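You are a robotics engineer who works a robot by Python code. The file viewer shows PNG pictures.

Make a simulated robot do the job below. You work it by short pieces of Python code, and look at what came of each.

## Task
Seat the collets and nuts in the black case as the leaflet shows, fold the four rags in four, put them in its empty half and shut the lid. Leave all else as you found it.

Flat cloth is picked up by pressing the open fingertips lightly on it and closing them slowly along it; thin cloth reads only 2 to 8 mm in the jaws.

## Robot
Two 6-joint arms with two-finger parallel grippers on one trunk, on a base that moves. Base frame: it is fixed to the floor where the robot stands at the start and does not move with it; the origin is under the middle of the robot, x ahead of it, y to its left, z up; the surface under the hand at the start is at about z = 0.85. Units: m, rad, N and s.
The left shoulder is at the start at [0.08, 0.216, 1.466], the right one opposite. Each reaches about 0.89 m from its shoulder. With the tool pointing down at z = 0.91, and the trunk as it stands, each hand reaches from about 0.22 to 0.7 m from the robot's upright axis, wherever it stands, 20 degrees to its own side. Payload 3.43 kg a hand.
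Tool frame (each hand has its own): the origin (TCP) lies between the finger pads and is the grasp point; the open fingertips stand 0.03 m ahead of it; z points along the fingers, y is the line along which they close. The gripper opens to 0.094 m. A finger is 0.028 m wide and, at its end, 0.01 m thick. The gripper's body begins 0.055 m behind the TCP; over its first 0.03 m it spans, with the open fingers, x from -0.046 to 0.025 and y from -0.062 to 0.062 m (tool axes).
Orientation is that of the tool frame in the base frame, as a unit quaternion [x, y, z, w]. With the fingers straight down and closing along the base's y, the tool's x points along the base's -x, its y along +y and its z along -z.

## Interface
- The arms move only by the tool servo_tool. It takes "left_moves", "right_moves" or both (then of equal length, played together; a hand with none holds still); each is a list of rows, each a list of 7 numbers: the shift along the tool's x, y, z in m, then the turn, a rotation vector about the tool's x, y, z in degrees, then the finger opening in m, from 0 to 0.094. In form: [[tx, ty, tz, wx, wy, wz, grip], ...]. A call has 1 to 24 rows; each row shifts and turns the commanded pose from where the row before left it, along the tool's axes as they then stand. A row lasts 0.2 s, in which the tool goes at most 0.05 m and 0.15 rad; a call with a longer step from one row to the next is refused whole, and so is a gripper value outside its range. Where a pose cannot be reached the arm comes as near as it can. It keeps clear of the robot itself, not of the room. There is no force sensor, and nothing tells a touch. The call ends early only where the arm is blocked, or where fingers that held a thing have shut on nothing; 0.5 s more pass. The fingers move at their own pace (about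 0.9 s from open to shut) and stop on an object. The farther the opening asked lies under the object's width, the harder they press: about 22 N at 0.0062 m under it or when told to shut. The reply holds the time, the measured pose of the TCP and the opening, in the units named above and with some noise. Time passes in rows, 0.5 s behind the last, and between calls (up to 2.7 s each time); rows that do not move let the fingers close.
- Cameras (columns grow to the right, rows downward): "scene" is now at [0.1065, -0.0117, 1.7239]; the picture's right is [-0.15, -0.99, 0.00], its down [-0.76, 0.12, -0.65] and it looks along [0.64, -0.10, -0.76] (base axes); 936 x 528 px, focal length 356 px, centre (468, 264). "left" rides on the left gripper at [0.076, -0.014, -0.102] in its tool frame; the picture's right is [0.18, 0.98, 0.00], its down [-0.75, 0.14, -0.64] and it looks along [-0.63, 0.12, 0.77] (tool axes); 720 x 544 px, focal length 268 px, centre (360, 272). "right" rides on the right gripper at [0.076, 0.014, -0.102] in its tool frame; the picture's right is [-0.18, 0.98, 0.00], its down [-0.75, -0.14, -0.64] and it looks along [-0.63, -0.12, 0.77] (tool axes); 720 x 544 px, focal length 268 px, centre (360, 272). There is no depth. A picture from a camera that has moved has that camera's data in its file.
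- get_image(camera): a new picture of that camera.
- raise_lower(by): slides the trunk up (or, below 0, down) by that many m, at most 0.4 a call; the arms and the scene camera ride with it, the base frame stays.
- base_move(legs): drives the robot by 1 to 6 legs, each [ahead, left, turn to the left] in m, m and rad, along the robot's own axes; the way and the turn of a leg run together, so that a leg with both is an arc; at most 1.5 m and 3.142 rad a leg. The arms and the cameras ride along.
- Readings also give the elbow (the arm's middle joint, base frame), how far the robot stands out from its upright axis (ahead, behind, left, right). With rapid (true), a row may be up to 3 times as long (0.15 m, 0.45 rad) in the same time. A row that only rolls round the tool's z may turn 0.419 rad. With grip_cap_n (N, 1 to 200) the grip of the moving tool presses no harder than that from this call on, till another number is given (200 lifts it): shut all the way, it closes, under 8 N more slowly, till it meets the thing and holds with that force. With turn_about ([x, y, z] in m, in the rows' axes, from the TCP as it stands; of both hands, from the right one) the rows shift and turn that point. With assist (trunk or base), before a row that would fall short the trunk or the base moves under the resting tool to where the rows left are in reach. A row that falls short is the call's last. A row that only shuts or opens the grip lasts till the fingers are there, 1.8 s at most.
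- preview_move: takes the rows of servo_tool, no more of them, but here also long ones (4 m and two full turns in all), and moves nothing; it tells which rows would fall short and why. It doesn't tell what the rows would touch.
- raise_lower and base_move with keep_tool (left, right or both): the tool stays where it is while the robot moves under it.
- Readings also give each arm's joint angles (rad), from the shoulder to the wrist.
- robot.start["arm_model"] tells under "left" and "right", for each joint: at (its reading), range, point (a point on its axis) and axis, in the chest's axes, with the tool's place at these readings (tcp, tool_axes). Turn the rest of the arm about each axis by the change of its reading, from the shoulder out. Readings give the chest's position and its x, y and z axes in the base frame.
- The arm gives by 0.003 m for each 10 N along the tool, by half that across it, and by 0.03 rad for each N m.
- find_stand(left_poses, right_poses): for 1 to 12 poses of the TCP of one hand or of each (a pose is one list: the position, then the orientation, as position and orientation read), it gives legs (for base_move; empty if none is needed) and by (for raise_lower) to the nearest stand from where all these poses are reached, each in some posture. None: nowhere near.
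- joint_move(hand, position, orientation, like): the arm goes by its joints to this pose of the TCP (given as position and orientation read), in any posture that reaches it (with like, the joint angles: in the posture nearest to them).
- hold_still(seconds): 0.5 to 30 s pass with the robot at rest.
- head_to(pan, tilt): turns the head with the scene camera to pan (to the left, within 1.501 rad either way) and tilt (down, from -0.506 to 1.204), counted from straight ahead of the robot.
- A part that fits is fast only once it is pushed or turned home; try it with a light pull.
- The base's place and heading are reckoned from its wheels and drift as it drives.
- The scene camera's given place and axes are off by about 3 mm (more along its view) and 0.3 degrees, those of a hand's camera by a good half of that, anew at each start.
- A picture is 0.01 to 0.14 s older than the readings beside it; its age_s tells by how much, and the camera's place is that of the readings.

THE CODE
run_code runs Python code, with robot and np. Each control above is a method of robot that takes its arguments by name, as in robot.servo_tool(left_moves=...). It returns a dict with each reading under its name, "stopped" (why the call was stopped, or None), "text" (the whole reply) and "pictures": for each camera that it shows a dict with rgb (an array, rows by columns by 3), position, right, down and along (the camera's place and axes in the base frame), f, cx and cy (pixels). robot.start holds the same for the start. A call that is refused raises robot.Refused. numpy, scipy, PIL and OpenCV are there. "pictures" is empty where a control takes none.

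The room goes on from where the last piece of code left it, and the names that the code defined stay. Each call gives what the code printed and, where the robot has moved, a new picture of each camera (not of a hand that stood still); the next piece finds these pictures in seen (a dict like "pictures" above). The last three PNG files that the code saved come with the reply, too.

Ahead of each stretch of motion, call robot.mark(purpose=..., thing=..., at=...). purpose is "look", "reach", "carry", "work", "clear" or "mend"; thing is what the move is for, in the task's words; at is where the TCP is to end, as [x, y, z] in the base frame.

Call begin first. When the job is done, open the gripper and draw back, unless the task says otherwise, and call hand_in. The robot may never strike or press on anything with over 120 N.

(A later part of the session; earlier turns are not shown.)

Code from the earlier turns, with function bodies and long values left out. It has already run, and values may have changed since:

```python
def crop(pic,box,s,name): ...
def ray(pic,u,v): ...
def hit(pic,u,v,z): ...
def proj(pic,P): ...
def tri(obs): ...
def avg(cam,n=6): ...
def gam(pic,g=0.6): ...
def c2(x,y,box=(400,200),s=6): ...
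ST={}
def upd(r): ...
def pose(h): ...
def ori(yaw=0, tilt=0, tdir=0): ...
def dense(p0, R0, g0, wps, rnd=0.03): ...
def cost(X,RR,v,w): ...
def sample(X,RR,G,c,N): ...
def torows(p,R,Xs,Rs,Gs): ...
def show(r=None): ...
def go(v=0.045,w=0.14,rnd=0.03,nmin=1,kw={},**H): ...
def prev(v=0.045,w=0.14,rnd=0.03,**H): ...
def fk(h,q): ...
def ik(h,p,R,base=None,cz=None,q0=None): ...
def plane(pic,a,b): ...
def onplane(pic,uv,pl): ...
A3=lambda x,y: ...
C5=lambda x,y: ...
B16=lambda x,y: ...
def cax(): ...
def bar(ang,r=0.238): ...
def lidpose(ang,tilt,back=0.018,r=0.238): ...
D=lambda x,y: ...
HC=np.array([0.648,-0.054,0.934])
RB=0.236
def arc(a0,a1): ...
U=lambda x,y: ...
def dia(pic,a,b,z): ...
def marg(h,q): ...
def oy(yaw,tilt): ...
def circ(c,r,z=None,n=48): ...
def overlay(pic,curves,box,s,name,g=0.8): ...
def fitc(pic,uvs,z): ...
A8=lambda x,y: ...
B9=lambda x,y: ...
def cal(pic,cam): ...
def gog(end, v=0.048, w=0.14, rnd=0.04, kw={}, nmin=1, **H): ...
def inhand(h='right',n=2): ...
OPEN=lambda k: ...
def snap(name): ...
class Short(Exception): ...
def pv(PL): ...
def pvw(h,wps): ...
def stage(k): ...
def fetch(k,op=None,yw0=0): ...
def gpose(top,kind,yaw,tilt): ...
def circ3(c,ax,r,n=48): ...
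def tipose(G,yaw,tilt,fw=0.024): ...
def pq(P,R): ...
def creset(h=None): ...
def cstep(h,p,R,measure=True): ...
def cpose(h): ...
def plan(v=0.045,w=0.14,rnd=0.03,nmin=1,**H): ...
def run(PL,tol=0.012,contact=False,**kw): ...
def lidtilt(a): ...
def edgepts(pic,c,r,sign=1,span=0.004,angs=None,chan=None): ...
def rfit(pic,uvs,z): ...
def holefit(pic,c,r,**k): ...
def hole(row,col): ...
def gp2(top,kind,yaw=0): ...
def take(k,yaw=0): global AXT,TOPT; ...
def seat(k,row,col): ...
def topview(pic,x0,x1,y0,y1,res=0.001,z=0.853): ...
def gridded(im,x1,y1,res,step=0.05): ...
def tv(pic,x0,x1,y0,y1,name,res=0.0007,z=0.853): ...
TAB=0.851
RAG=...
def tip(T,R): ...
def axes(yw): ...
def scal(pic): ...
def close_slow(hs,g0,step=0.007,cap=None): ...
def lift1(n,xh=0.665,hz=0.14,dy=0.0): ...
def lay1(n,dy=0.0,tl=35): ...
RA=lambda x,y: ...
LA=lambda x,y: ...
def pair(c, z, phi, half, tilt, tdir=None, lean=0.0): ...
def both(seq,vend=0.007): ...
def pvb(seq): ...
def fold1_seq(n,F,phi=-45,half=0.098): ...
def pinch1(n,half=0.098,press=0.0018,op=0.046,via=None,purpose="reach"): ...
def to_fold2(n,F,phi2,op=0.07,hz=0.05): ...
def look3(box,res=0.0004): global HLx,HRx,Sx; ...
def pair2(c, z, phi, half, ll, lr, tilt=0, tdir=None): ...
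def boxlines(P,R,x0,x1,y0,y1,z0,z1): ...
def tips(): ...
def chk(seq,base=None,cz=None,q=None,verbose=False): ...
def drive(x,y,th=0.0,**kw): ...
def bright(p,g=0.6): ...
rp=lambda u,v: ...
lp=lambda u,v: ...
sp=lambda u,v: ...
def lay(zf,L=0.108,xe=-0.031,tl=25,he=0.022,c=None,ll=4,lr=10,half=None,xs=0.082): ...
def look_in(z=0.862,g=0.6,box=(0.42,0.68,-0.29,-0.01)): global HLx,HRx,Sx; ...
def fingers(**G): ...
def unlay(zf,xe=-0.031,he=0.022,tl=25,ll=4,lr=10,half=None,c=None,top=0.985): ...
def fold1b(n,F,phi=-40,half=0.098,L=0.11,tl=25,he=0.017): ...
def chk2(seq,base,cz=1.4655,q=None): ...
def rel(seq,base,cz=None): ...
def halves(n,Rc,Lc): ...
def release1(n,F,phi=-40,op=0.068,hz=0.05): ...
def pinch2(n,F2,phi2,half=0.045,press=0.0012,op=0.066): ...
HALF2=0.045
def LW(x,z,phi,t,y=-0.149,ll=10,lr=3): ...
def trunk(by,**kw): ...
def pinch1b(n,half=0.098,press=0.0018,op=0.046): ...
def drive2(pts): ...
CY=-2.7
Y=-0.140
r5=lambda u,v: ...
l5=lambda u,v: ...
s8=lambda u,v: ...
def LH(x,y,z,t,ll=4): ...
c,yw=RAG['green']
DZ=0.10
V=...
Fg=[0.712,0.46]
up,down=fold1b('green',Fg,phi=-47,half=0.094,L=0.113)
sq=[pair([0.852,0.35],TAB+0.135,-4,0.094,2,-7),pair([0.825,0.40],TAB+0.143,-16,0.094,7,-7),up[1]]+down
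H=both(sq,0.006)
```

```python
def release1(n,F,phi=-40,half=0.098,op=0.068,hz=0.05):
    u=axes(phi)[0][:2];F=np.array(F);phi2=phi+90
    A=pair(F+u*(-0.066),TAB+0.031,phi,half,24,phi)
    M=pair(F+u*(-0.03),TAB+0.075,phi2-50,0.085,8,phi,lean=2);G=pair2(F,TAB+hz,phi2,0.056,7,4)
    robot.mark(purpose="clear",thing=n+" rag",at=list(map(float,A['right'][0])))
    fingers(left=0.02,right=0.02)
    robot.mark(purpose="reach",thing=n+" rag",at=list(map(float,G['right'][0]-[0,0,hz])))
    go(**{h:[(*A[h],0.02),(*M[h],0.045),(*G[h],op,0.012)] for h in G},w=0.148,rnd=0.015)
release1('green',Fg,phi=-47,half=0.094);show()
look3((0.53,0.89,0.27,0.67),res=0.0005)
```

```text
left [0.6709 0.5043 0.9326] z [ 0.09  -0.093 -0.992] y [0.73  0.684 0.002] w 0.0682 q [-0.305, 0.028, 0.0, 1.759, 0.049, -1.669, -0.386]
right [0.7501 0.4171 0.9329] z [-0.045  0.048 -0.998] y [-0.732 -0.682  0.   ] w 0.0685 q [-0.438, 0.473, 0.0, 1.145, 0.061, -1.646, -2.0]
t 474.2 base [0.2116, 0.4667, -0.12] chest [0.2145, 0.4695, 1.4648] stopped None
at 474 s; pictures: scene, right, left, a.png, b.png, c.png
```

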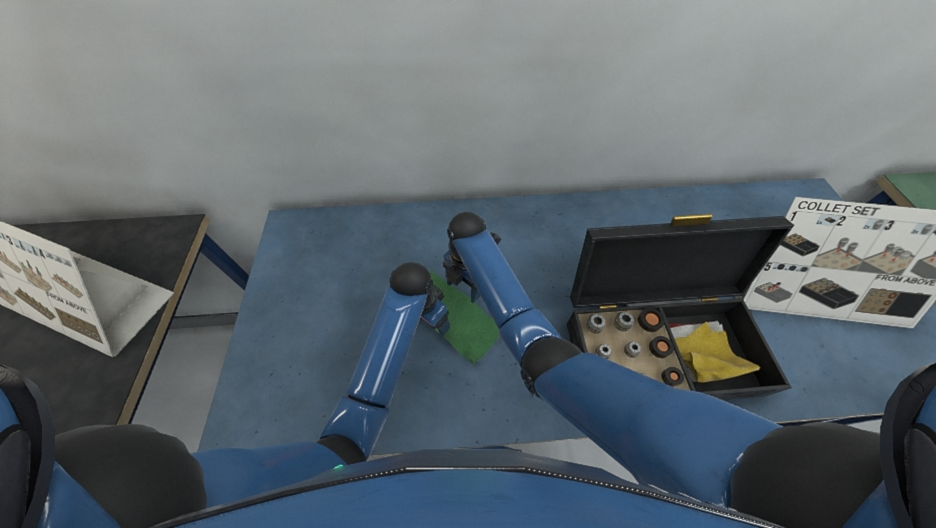

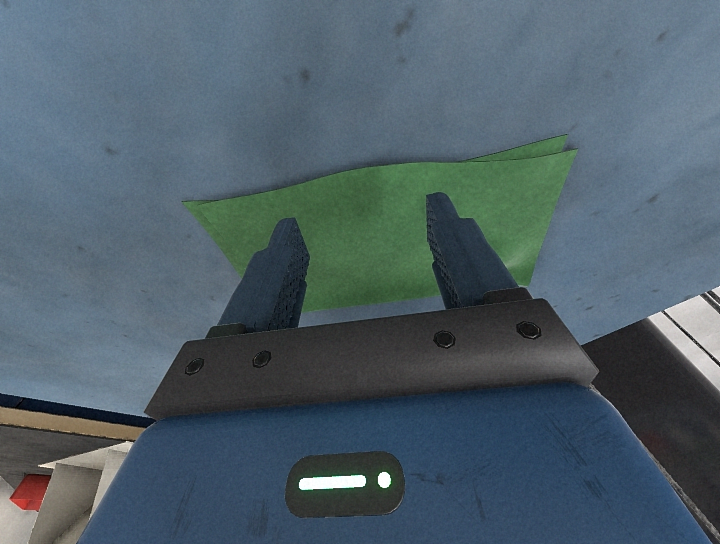

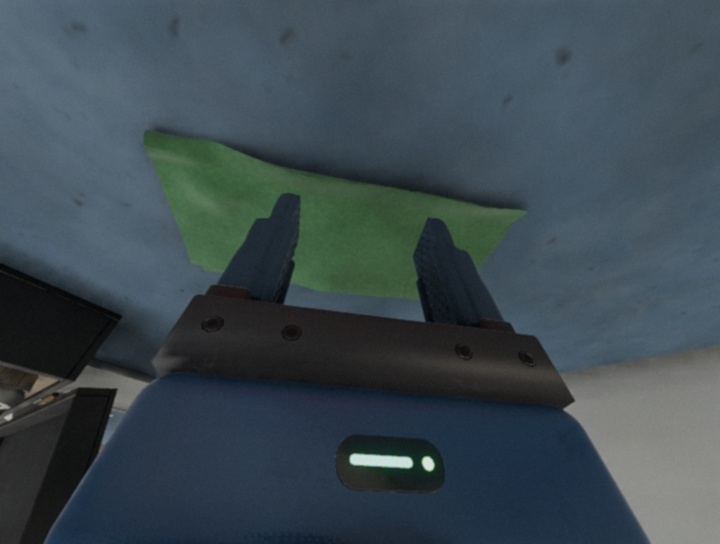

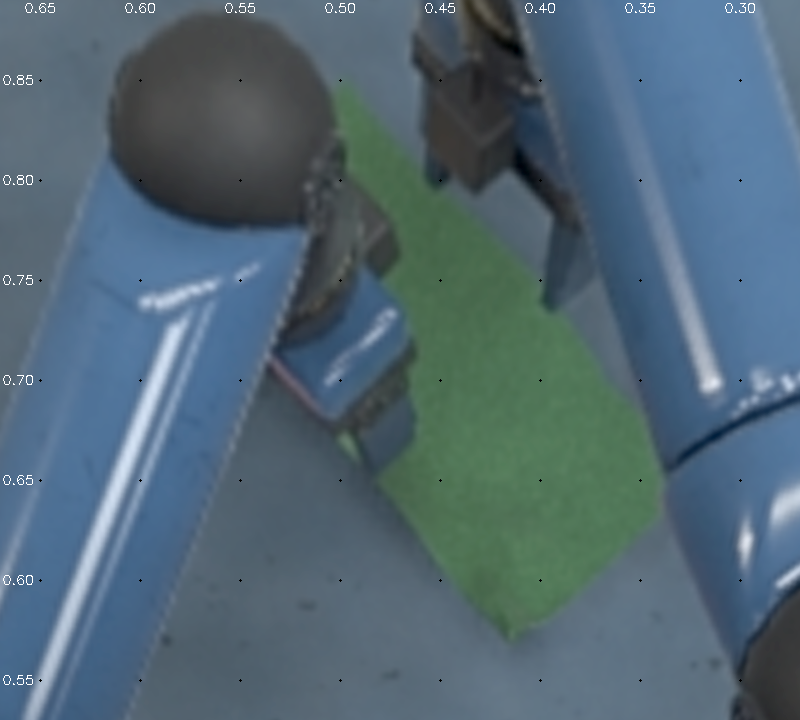

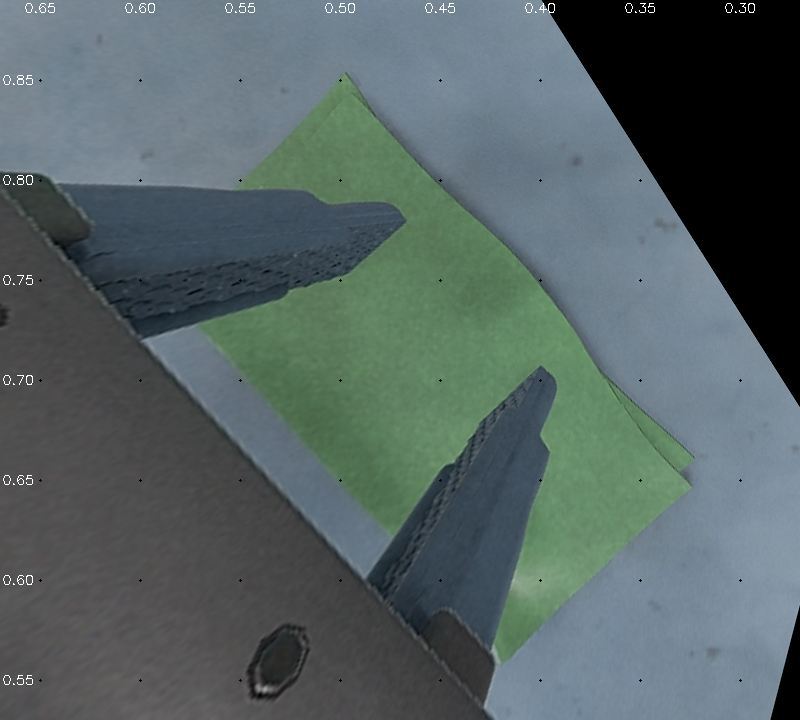

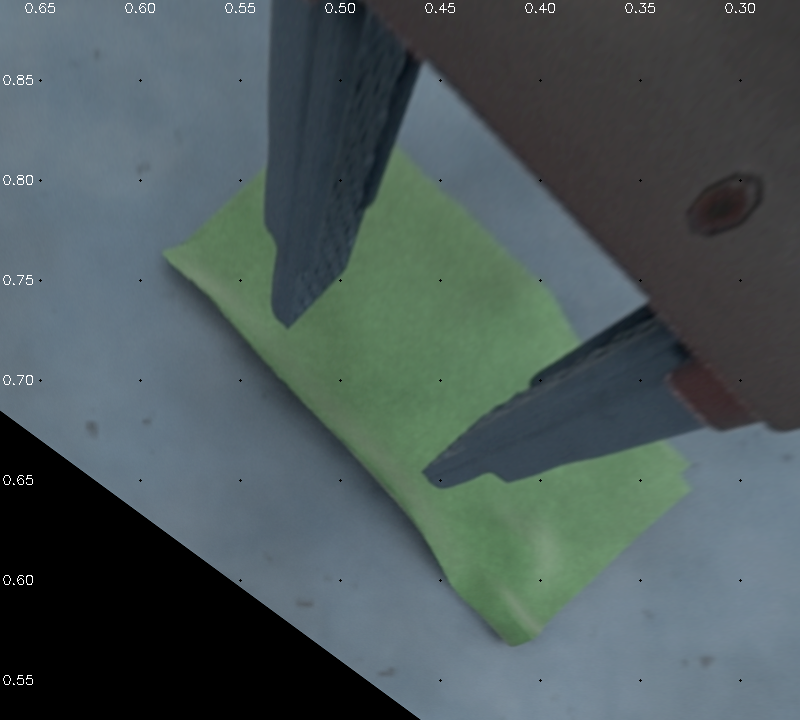

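```python
F2=np.array([0.7108,0.4516]);PHI2=45.0
pinch2('green',F2,PHI2);show()
HRx=cal(avg('right',6),'right');HLx=cal(avg('left',6),'left')
crop(bright(HRx,0.7),(325,170,405,250),11,'a.png');crop(bright(HLx,0.7),(325,170,405,250),11,'b.png')
```

```text
press {'left': array([-0.0002, -0.    ,  0.0021]), 'right': array([-0.    ,  0.0002,  0.0027])}
closed [0.0035, 0.0046] None
left [0.6755 0.4869 0.8842] z [ 0.13  -0.129 -0.983] y [ 0.704  0.71  -0.   ] w 0.0035 q [-0.333, 0.03, 0.0, 1.6, 0.059, -1.457, -0.33]
right [0.7434 0.4193 0.8834] z [-0.035  0.036 -0.999] y [-0.706 -0.708 -0.001] w 0.0046 q [-0.452, 0.478, 0.0, 0.981, 0.047, -1.482, -2.032]
t 481.9 base [0.2116, 0.4666, -0.12] chest [0.2136, 0.4694, 1.4648] stopped None
at 482 s; pictures: scene, right, left, a.png, b.png
```

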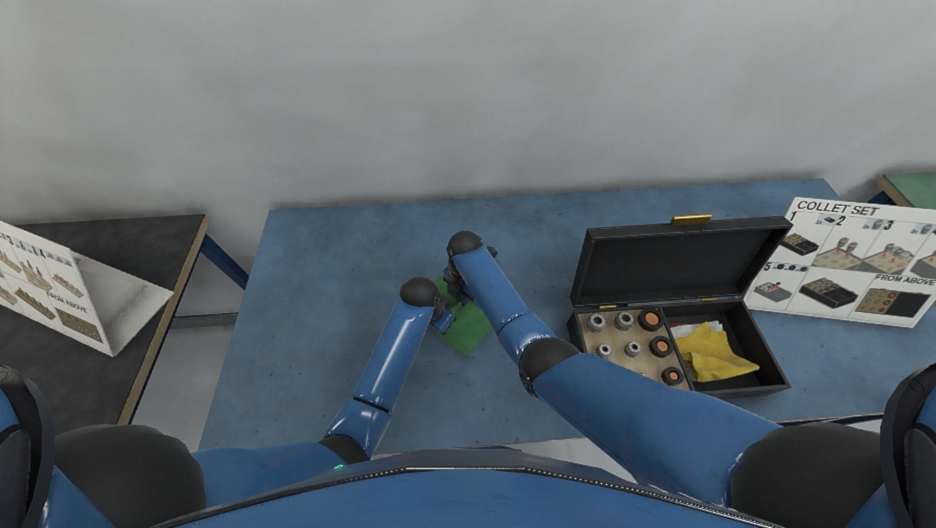

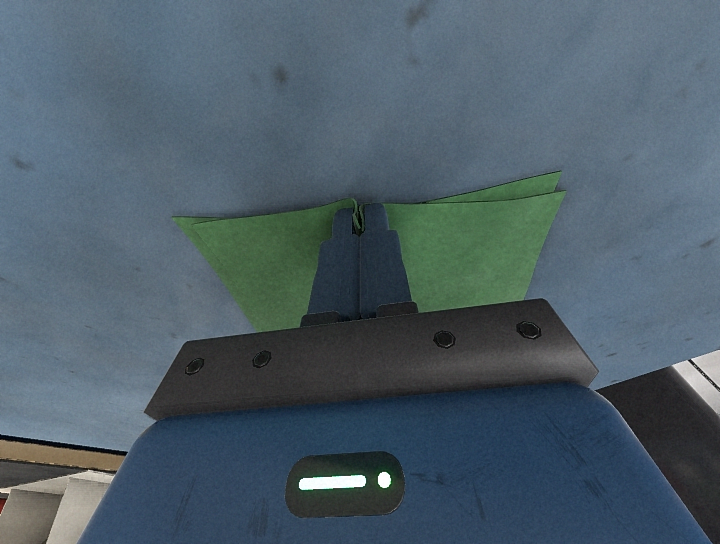

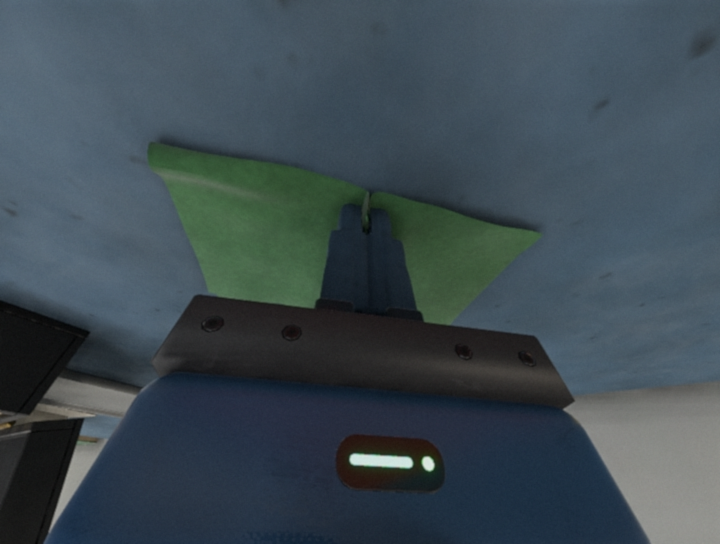

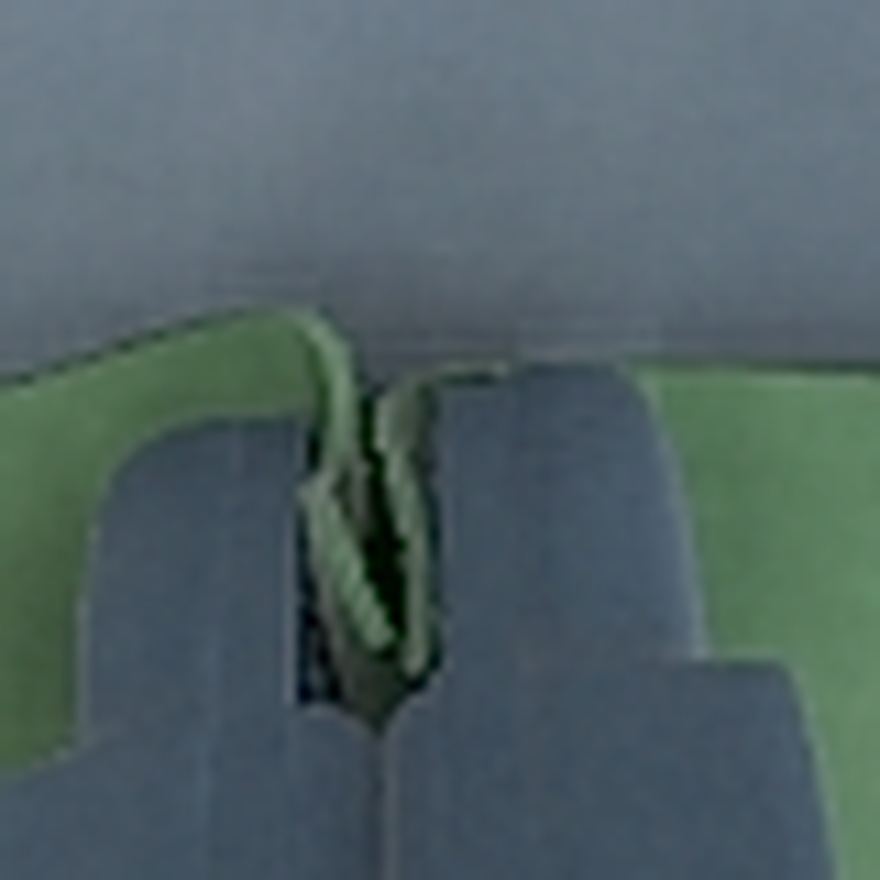

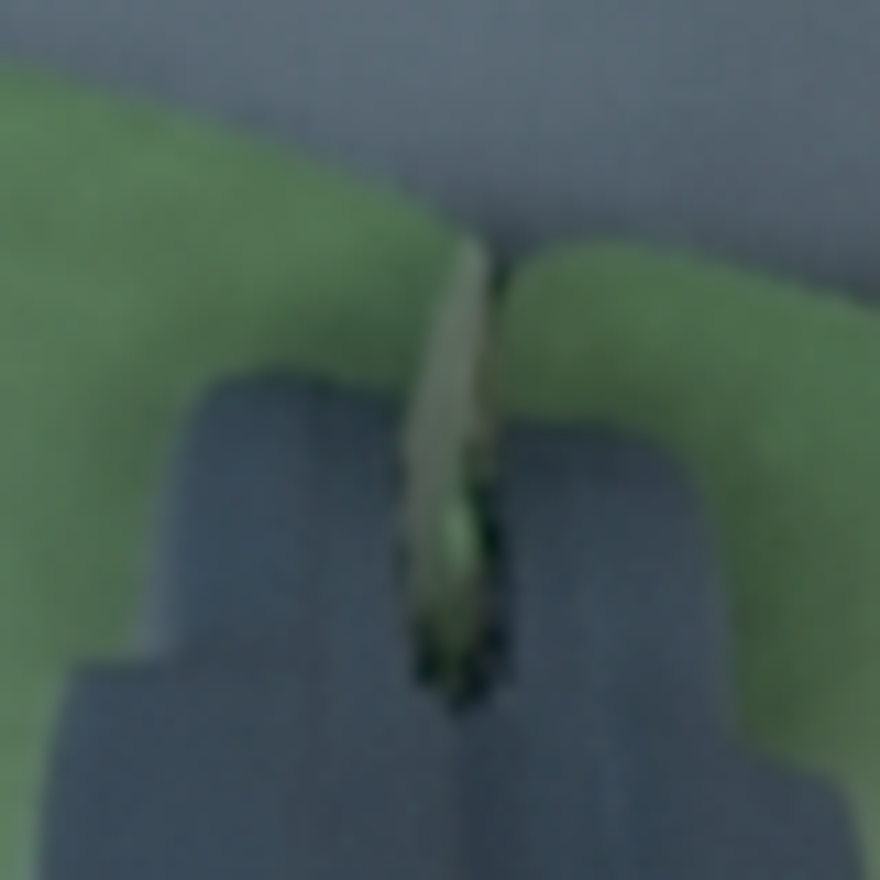

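```python
ex,ey=axes(PHI2);T=tips()
for h,P,cs in(('right',HRx,[(173,216),(193,225),(562,170),(566,192)]),('left',HLx,[(541,234),(149,146)])):
    print(h,[np.round([(hit(P,*c,0.854)-T[h])@ex,(hit(P,*c,0.854)-T[h])@ey],4) for c in cs])
sq=[LW(0.592,1.10,-3,29,Y),LW(0.604,1.0,-11,35,Y),LW(0.552,0.975,-4,34,Y),LW(0.495,0.922,-2.7,28,Y),pair2([0.468,Y],0.99,-2,0.067,7,4,20,-2)]
for b in([0.02,-0.02,0],[0.04,-0.02,0],[0.04,-0.06,0]):
    print(b,[[float(x[0]) for x in r] for r in chk(sq,base=b)[0]])
    for h in('left','right'):
        L=[{h:p} for p in [lidpose(111,22,0.075,RB),lidpose(111,22,0.019,RB)]+arc(110,5.8)[::3]+[arc(110,5.8)[-1]]]
        q0={h:np.array([-0.3 if h=='left' else -0.3,0.3,0,1.9,0,-1.7,0.0])}
        o,q=chk(L,base=b,q=q0);print('  ',h,[float(r[0][0]) for r in o],np.round(q[h],2))
print(HC)
```

```text
right [array([ 0.1005, -0.0269]), array([ 0.0934, -0.0197]), array([-0.0982, -0.0147]), array([-0.1039, -0.0022])]
left [array([0.1013, 0.0172]), array([-0.1027,  0.0268])]
[0.02, -0.02, 0] [[0.33, 0.21], [0.75, 0.64], [0.74, 0.58], [0.74, 0.6], [0.35, 0.32]]
   left [0.18, 0.35, 0.3, 0.23, 0.21, 0.25, 0.3, 0.36, 0.39, 0.44, 0.5, 0.53] [-0.86 -0.12  0.    1.97 -0.37 -1.48  0.78]
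   right [0.12, 0.28, 0.24, 0.18, 0.17, 0.22, 0.28, 0.32, 0.33, 0.39, 0.49, 0.53] [-0.78 -0.19  0.    2.04 -0.38 -1.48  0.79]
[0.04, -0.02, 0] [[0.3, 0.19], [0.73, 0.6], [0.72, 0.53], [0.73, 0.55], [0.33, 0.33]]
   left [0.13, 0.3, 0.25, 0.19, 0.18, 0.22, 0.27, 0.34, 0.37, 0.42, 0.49, 0.51] [-0.91 -0.16  0.    2.   -0.39 -1.49  0.82]
   right [0.07, 0.23, 0.19, 0.14, 0.14, 0.19, 0.26, 0.27, 0.29, 0.35, 0.45, 0.5] [-0.83 -0.23  0.    2.07 -0.39 -1.49  0.84]
[0.04, -0.06, 0] [[0.28, 0.19], [0.71, 0.61], [0.72, 0.55], [0.74, 0.58], [0.33, 0.33]]
   left [0.1, 0.26, 0.22, 0.16, 0.16, 0.21, 0.28, 0.27, 0.29, 0.35, 0.45, 0.49] [-0.82 -0.24  0.    2.08 -0.36 -1.45  0.74]
   right [0.1, 0.26, 0.22, 0.16, 0.15, 0.19, 0.24, 0.3, 0.33, 0.38, 0.45, 0.47] [-0.92 -0.15  0.    1.99 -0.42 -1.53  0.91]
[ 0.648 -0.054  0.934]
at 482 s; pictures: none, as the robot has not moved
```

```python
lift=[pair2(F2,TAB+0.122,PHI2-3,HALF2,10,3,2,-7),pair2([0.73,0.43],1.04,19,HALF2,10,3,17,3),pair2([0.762,0.36],1.105,CY-6.9,HALF2,10,3,29,CY-6.9)]
print(chk(lift)[0])
robot.mark(purpose="carry",thing="green rag",at=list(map(float,lift[-1]['right'][0])))
go(**both(lift,0.012),v=0.034,w=0.12);show()
if ST['right_gripper_width']>0.003 and ST['left_gripper_width']>0.003:
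    robot.mark(purpose="carry",thing="green rag",at=[0.575,-0.15,1.13])
    drive2([(0.06,0.40,-0.03),(0.028,-0.055,0.0)]);show()
    HRx=cal(avg('right',4),'right');HLx=cal(avg('left',4),'left');Sx=scal(avg('scene',4))
    crop(bright(HRx,0.7),(290,100,490,320),4,'a.png');crop(bright(HLx,0.7),(240,100,440,320),4,'b.png')
    tv(bright(HLx),0.38,0.70,-0.32,0.04,'c.png',res=0.0004,z=0.931)
```

```text
[[(np.float64(0.2), np.float64(0.0)), (np.float64(0.16), np.float64(0.0))], [(np.float64(0.21), np.float64(0.0)), (np.float64(0.17), np.float64(0.0))], [(np.float64(0.25), np.float64(0.0)), (np.float64(0.19), np.float64(0.0))]]
left [0.7564 0.4111 1.1331] z [ 0.441 -0.252 -0.862] y [ 0.863 -0.146  0.484] w 0.0035 q [-0.428, 0.297, 0.0, 1.991, -0.014, -1.754, -1.243]
right [0.7398 0.3168 1.1314] z [ 0.485 -0.03  -0.874] y [-0.863  0.145 -0.484] w 0.0044 q [-0.326, 0.239, 0.0, 2.08, -0.134, -1.824, -1.276]
t 485.0 base [0.2116, 0.4666, -0.12] chest [0.2149, 0.469, 1.4648] stopped None
base [0.0384, -0.0627, 0.005] None
left [ 0.5841 -0.0547  1.1333] z [ 0.471 -0.19  -0.861] y [ 0.874 -0.034  0.486] w 0.0035 q [-0.429, 0.297, 0.0, 1.993, -0.019, -1.758, -1.243]
right [ 0.5799 -0.1501  1.1319] z [ 0.485  0.032 -0.874] y [-0.874  0.036 -0.484] w 0.0044 q [-0.328, 0.241, 0.0, 2.08, -0.134, -1.826, -1.278]
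t 490.1 base [0.0384, -0.0627, 0.005] chest [0.0399, -0.0665, 1.4648] stopped None
at 490 s; pictures: scene, right, left, a.png, b.png, c.png
```

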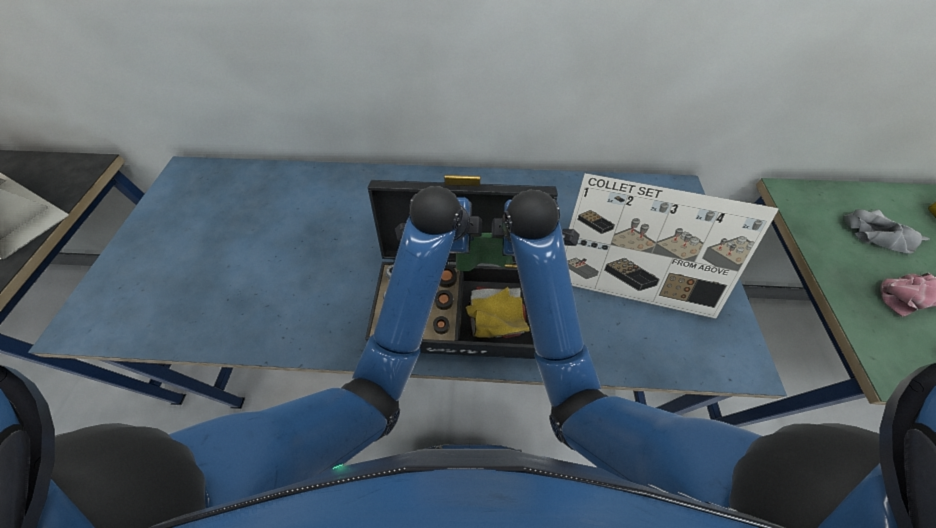

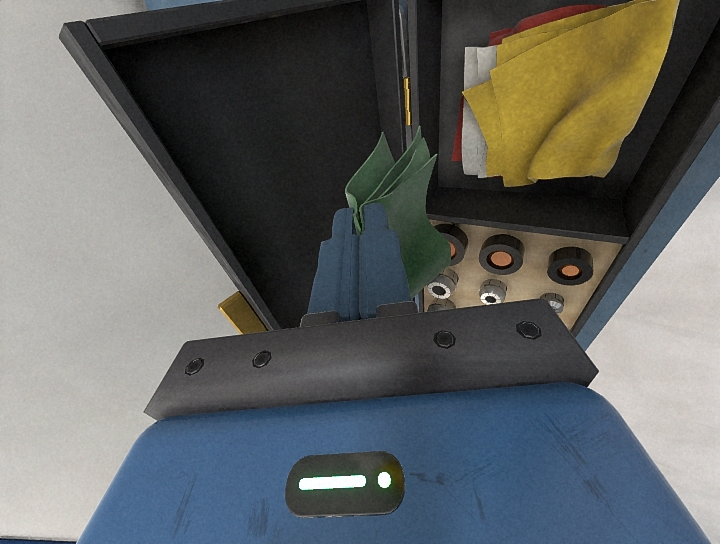

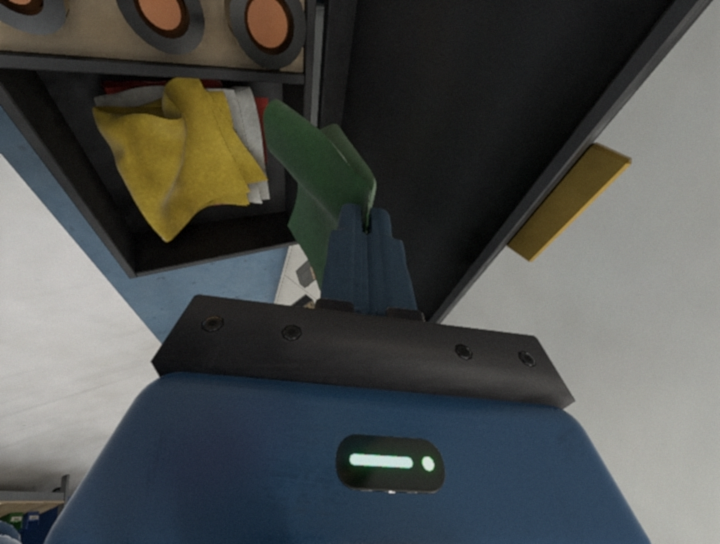

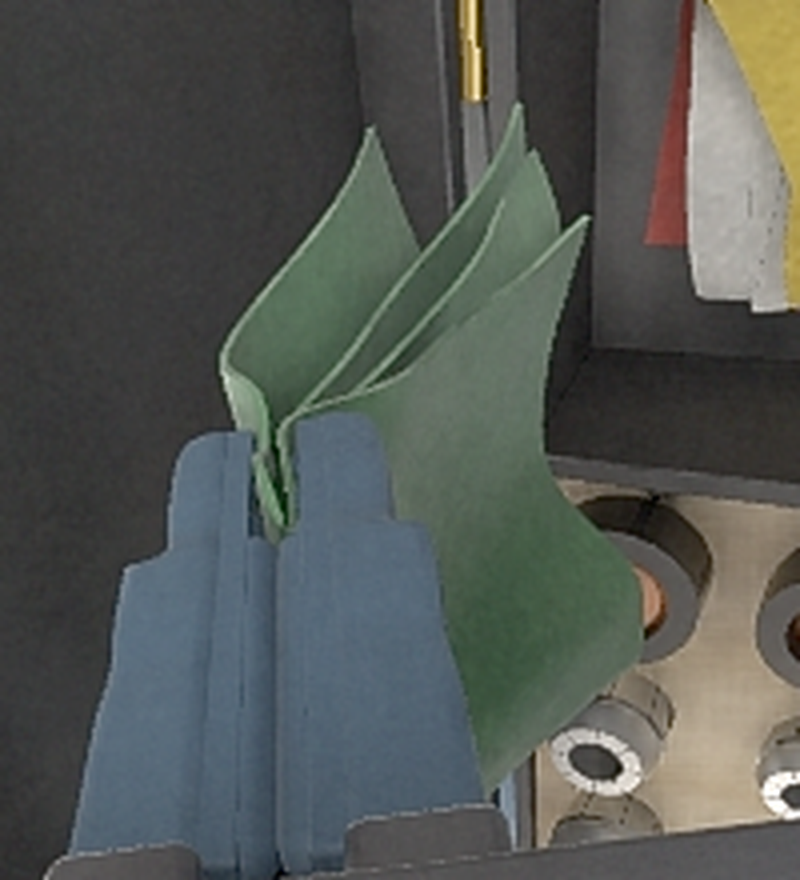

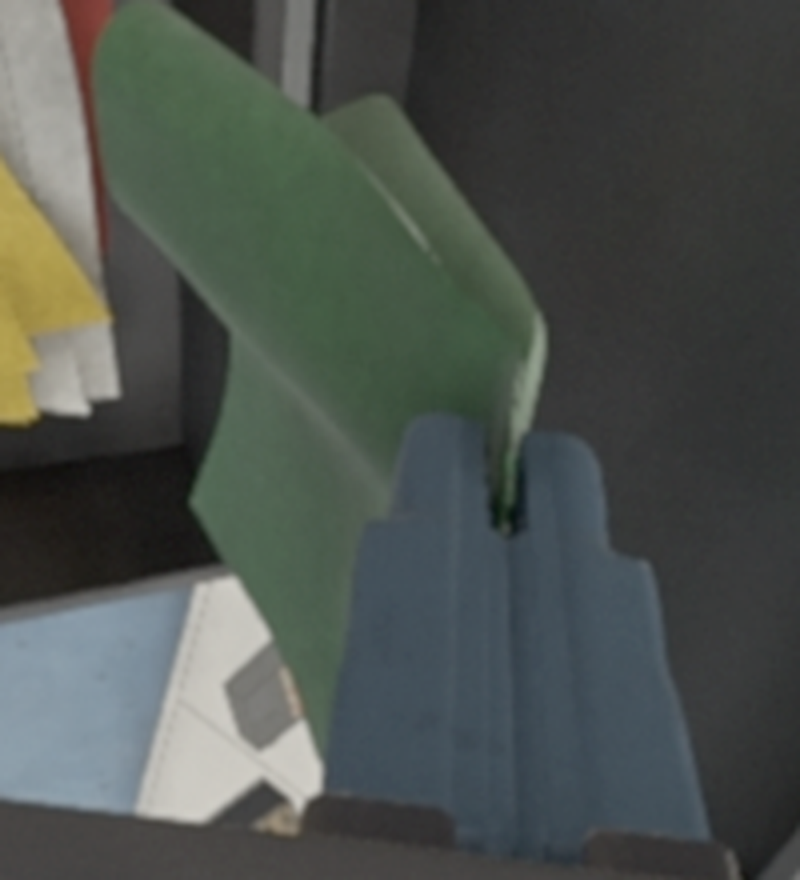

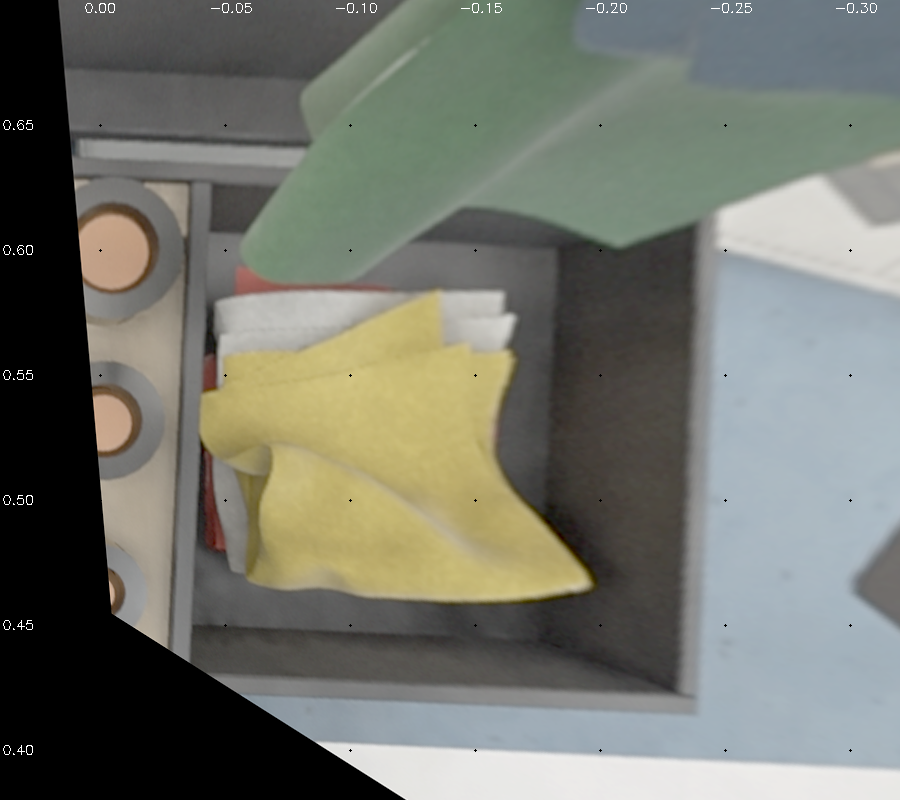

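```python
creset()
print(tips())
print('near crease',tri([(HRx,rp(640,640)),(HLx,lp(100,50))]))
print('free corner',tri([(HRx,rp(587,217)),(HLx,lp(190,500))]))
print('y near right',tri([(HLx,(167,241)),(Sx,(529,330))]))
print('y far tip',tri([(HRx,(462,93)),(HLx,(268,180))]))
print('y hump',tri([(HRx,(530,178)),(HLx,(183,118))]))
print('y near left',tri([(HRx,(606,176)),(HLx,(93,112))]))
print('y far left',tri([(HRx,(504,186)),(HLx,(201,80))]))
print('white far right',tri([(HRx,(465,47)),(HLx,(270,199))]))
crop(bright(Sx,0.8),(440,250,560,350),8,'c.png')
```

```text
{'left': array([ 0.5982, -0.0604,  1.1075]), 'right': array([ 0.5945, -0.1492,  1.1057])}
near crease (array([ 0.5753, -0.0387,  0.9994]), [array([0.5, 0. ]), array([0.8, 0.1])])
free corner (array([ 0.5855, -0.1453,  0.9976]), [array([ 1.5, -0.2]), array([1.1, 0. ])])
y near right (array([ 0.4634, -0.2052,  0.9172]), [array([-0.6, -0.3]), array([ 0.2, -0.2])])
y far tip (array([ 0.5926, -0.1627,  0.8903]), [array([ 0.8, -0.1]), array([0.6, 0. ])])
y hump (array([ 0.521 , -0.0803,  0.9016]), [array([-0.6, -0.1]), array([-0.7,  0. ])])
y near left (array([ 0.4579, -0.0773,  0.8905]), [array([0.7, 0. ]), array([ 0.8, -0. ])])
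y far left (array([ 0.5457, -0.0583,  0.8769]), [array([-0.2, -0. ]), array([-0.2,  0. ])])
white far right (array([ 0.5931, -0.1976,  0.8824]), [array([ 0.5, -0.1]), array([ 0.3, -0. ])])
at 490 s; pictures: c.png
```

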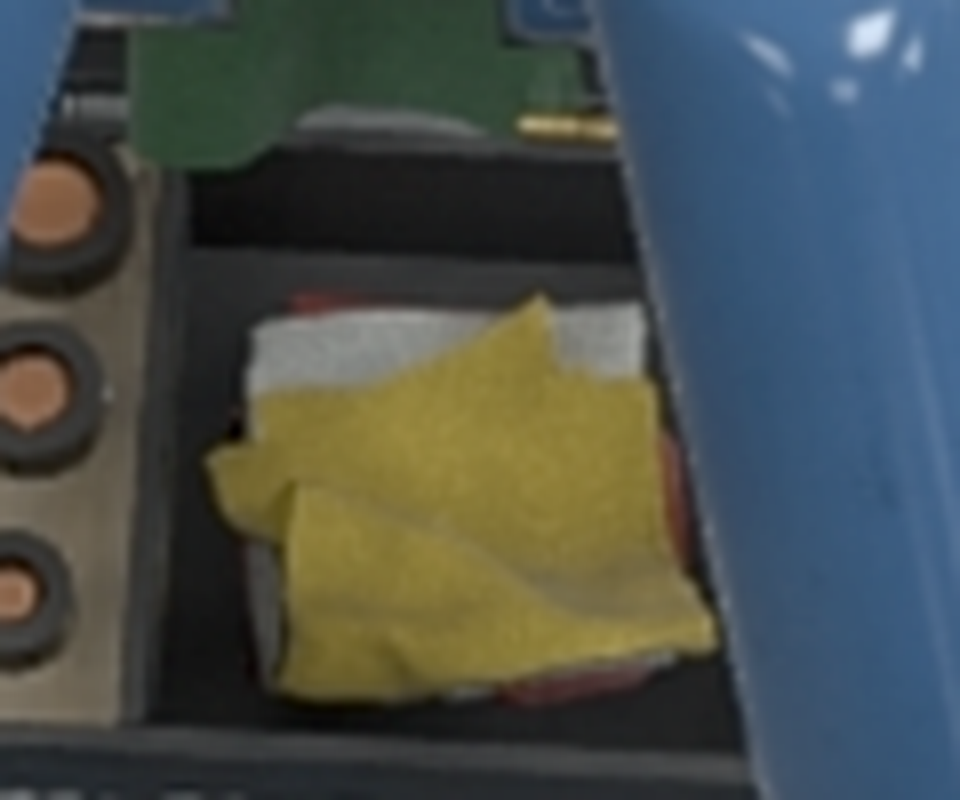

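```python
CY=-2.5;Y=-0.140
sq=[LW(0.586,1.075,-3,30,Y+0.004),LW(0.588,1.03,-5,32,Y),LW(0.604,0.983,-10,35,Y),LW(0.579,0.971,-7,35,Y),LW(0.553,0.957,-4,34,Y),LW(0.524,0.938,-2.5,32,Y),LW(0.497,0.916,-2.5,30,Y)]
print(chk(sq)[0])
H=both(sq,0.006)
for h in H: H[h][2]=(*H[h][2][:2],None,0.010)
robot.mark(purpose="carry",thing="green rag",at=list(map(float,sq[-1]['right'][0])))
go(**H,v=0.024,rnd=0.008);show();look_in(z=0.888)
crop(bright(HRx,0.7),(200,120,440,320),4,'b.png');crop(bright(HLx,0.7),(280,120,520,330),4,'c.png')
```

```text
[[(np.float64(0.37), np.float64(0.0)), (np.float64(0.29), np.float64(0.0))], [(np.float64(0.54), np.float64(0.0)), (np.float64(0.47), np.float64(0.0))], [(np.float64(0.76), np.float64(0.0)), (np.float64(0.66), np.float64(0.0))], [(np.float64(0.78), np.float64(0.0)), (np.float64(0.64), np.float64(0.0))], [(np.float64(0.78), np.float64(0.0)), (np.float64(0.61), np.float64(0.0))], [(np.float64(0.76), np.float64(0.0)), (np.float64(0.59), np.float64(0.0))], [(np.float64(0.77), np.float64(0.0)), (np.float64(0.6), np.float64(0.0))]]
left [ 0.4839 -0.0881  0.944 ] z [ 0.484 -0.189 -0.854] y [ 0.866 -0.037  0.499] w 0.0035 q [-0.651, -0.063, 0.0, 1.808, -0.148, -1.218, -1.002]
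right [ 0.4801 -0.1847  0.9424] z [ 0.506  0.033 -0.862] y [-0.862  0.034 -0.505] w 0.0044 q [-0.328, -0.237, 0.0, 1.972, -0.143, -1.222, -1.196]
t 493.3 base [0.0384, -0.0625, 0.005] chest [0.04, -0.0656, 1.4649] stopped None
at 493 s; pictures: scene, right, left, a.png, b.png, c.png
```

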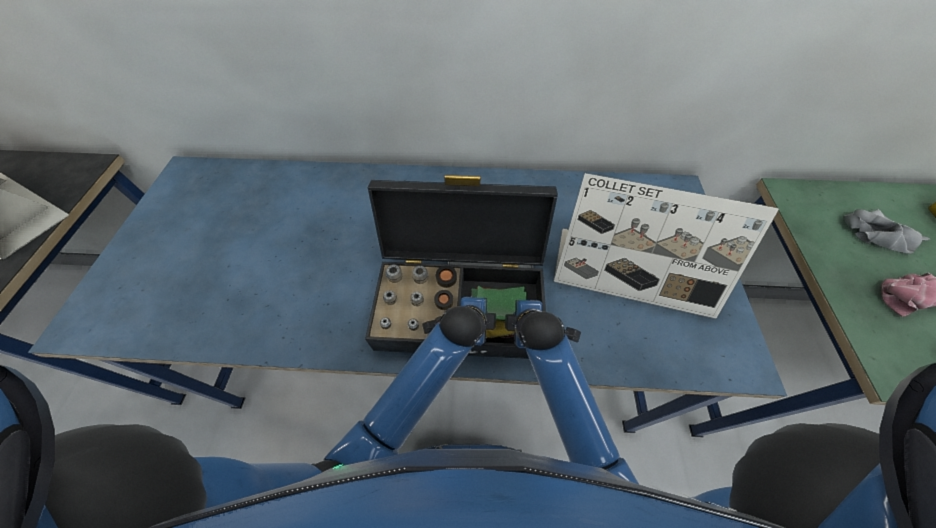

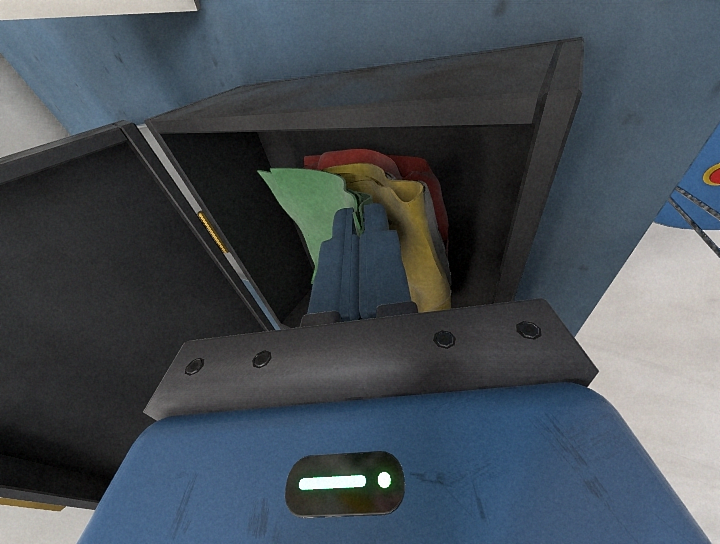

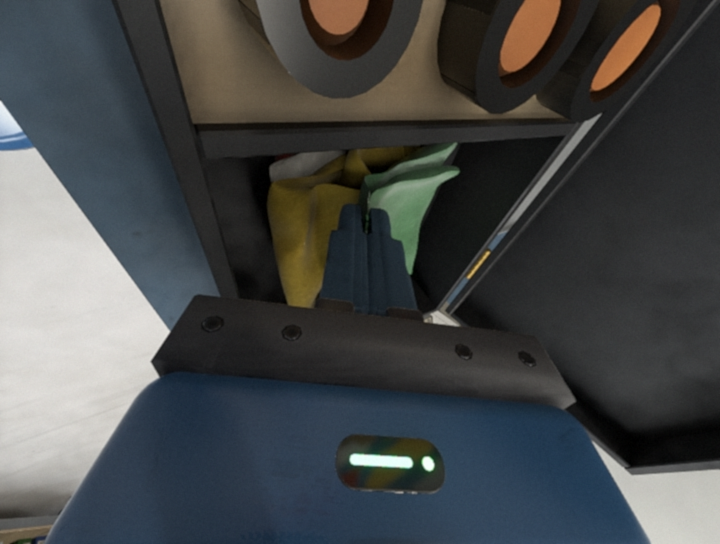

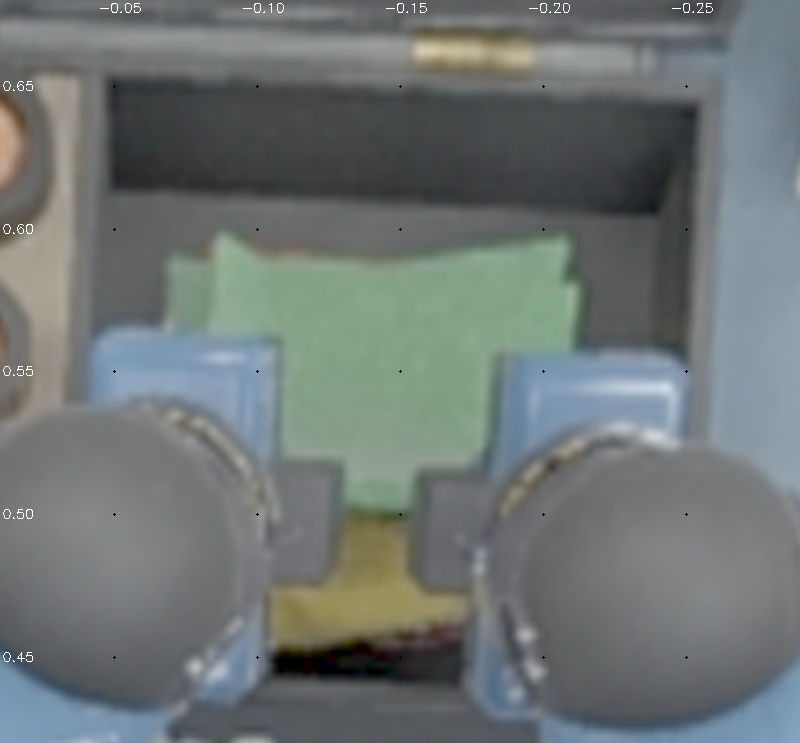

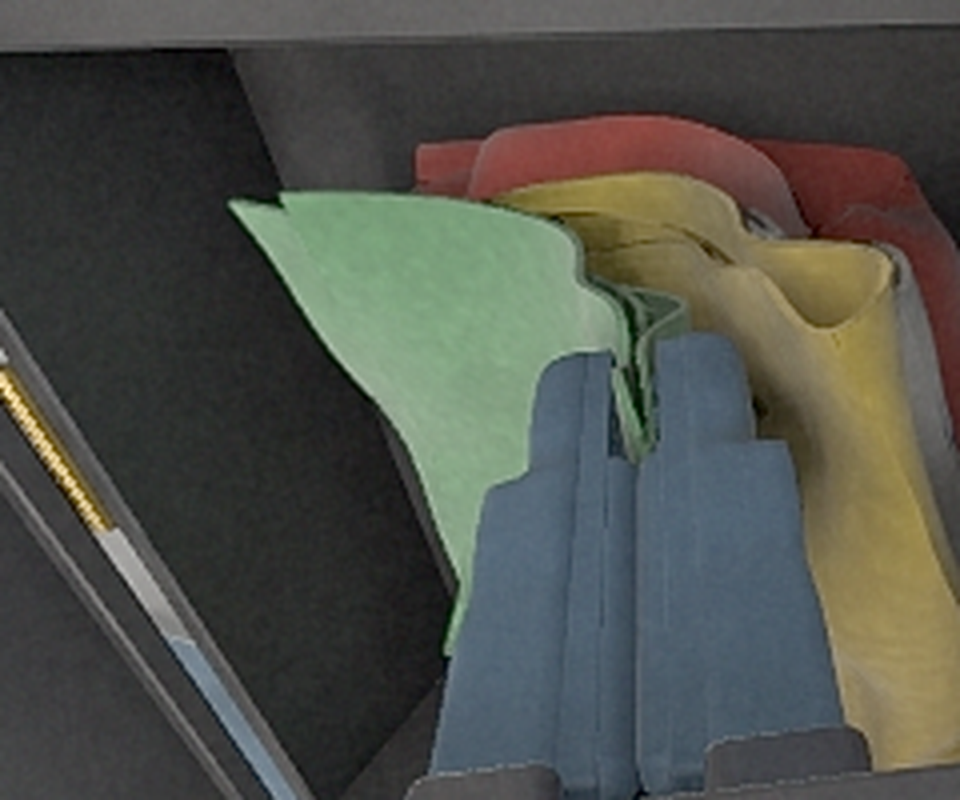

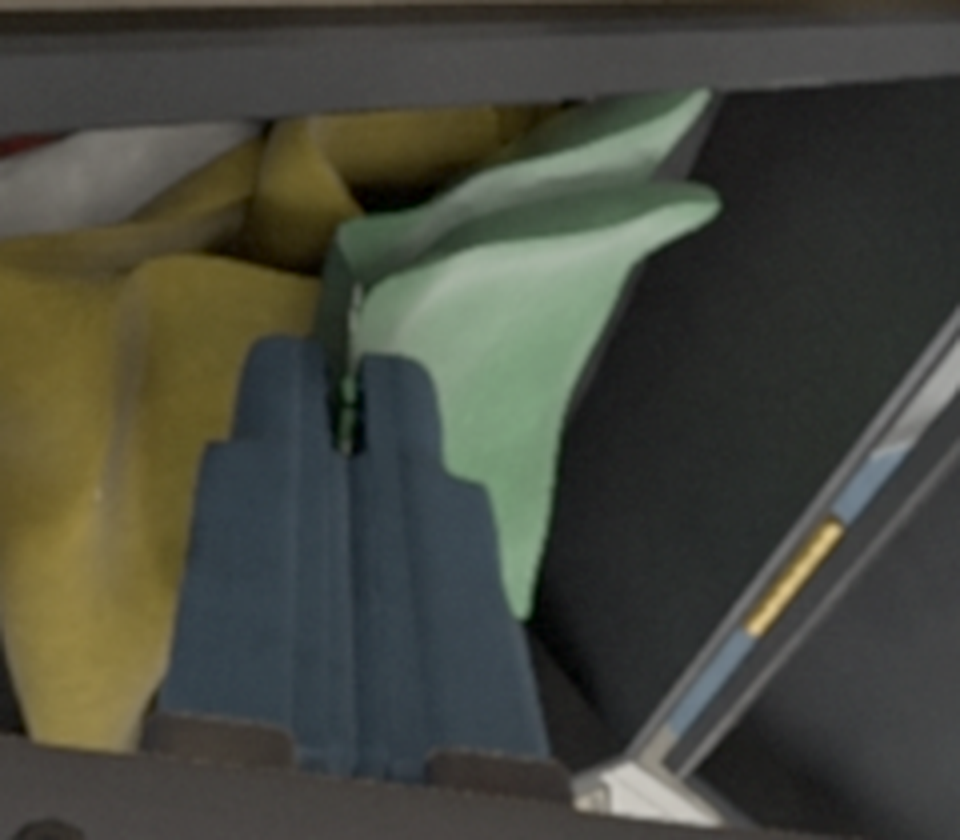

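```python
sq=[LW(0.482,0.931,-2.5,29,Y),LW(0.462,0.942,-2.5,28,Y),pair2([0.462,Y],0.995,-2,0.067,7,4,20,-2)]
robot.mark(purpose="clear",thing="green rag",at=list(map(float,sq[-1]['right'][0])))
fingers(left=0.02,right=0.02)
go(**both(sq,0.012),v=0.024,rnd=0.008);show();look_in(z=0.898)
crop(bright(HRx,0.7),(260,120,460,300),5,'b.png');crop(bright(HLx,0.7),(260,100,460,280),5,'c.png')
```

```text
left [ 0.4537 -0.0696  1.0245] z [ 0.337 -0.134 -0.932] y [ 0.938 -0.037  0.344] w 0.0194 q [-0.634, -0.019, 0.0, 2.07, -0.089, -1.691, -1.031]
right [ 0.4499 -0.2091  1.0245] z [ 0.342  0.055 -0.938] y [-0.94   0.036 -0.34 ] w 0.0204 q [-0.222, -0.194, 0.0, 2.248, -0.024, -1.7, -1.323]
t 497.1 base [0.0384, -0.0625, 0.005] chest [0.0399, -0.0656, 1.4648] stopped None
at 497 s; pictures: scene, right, left, a.png, b.png, c.png
```

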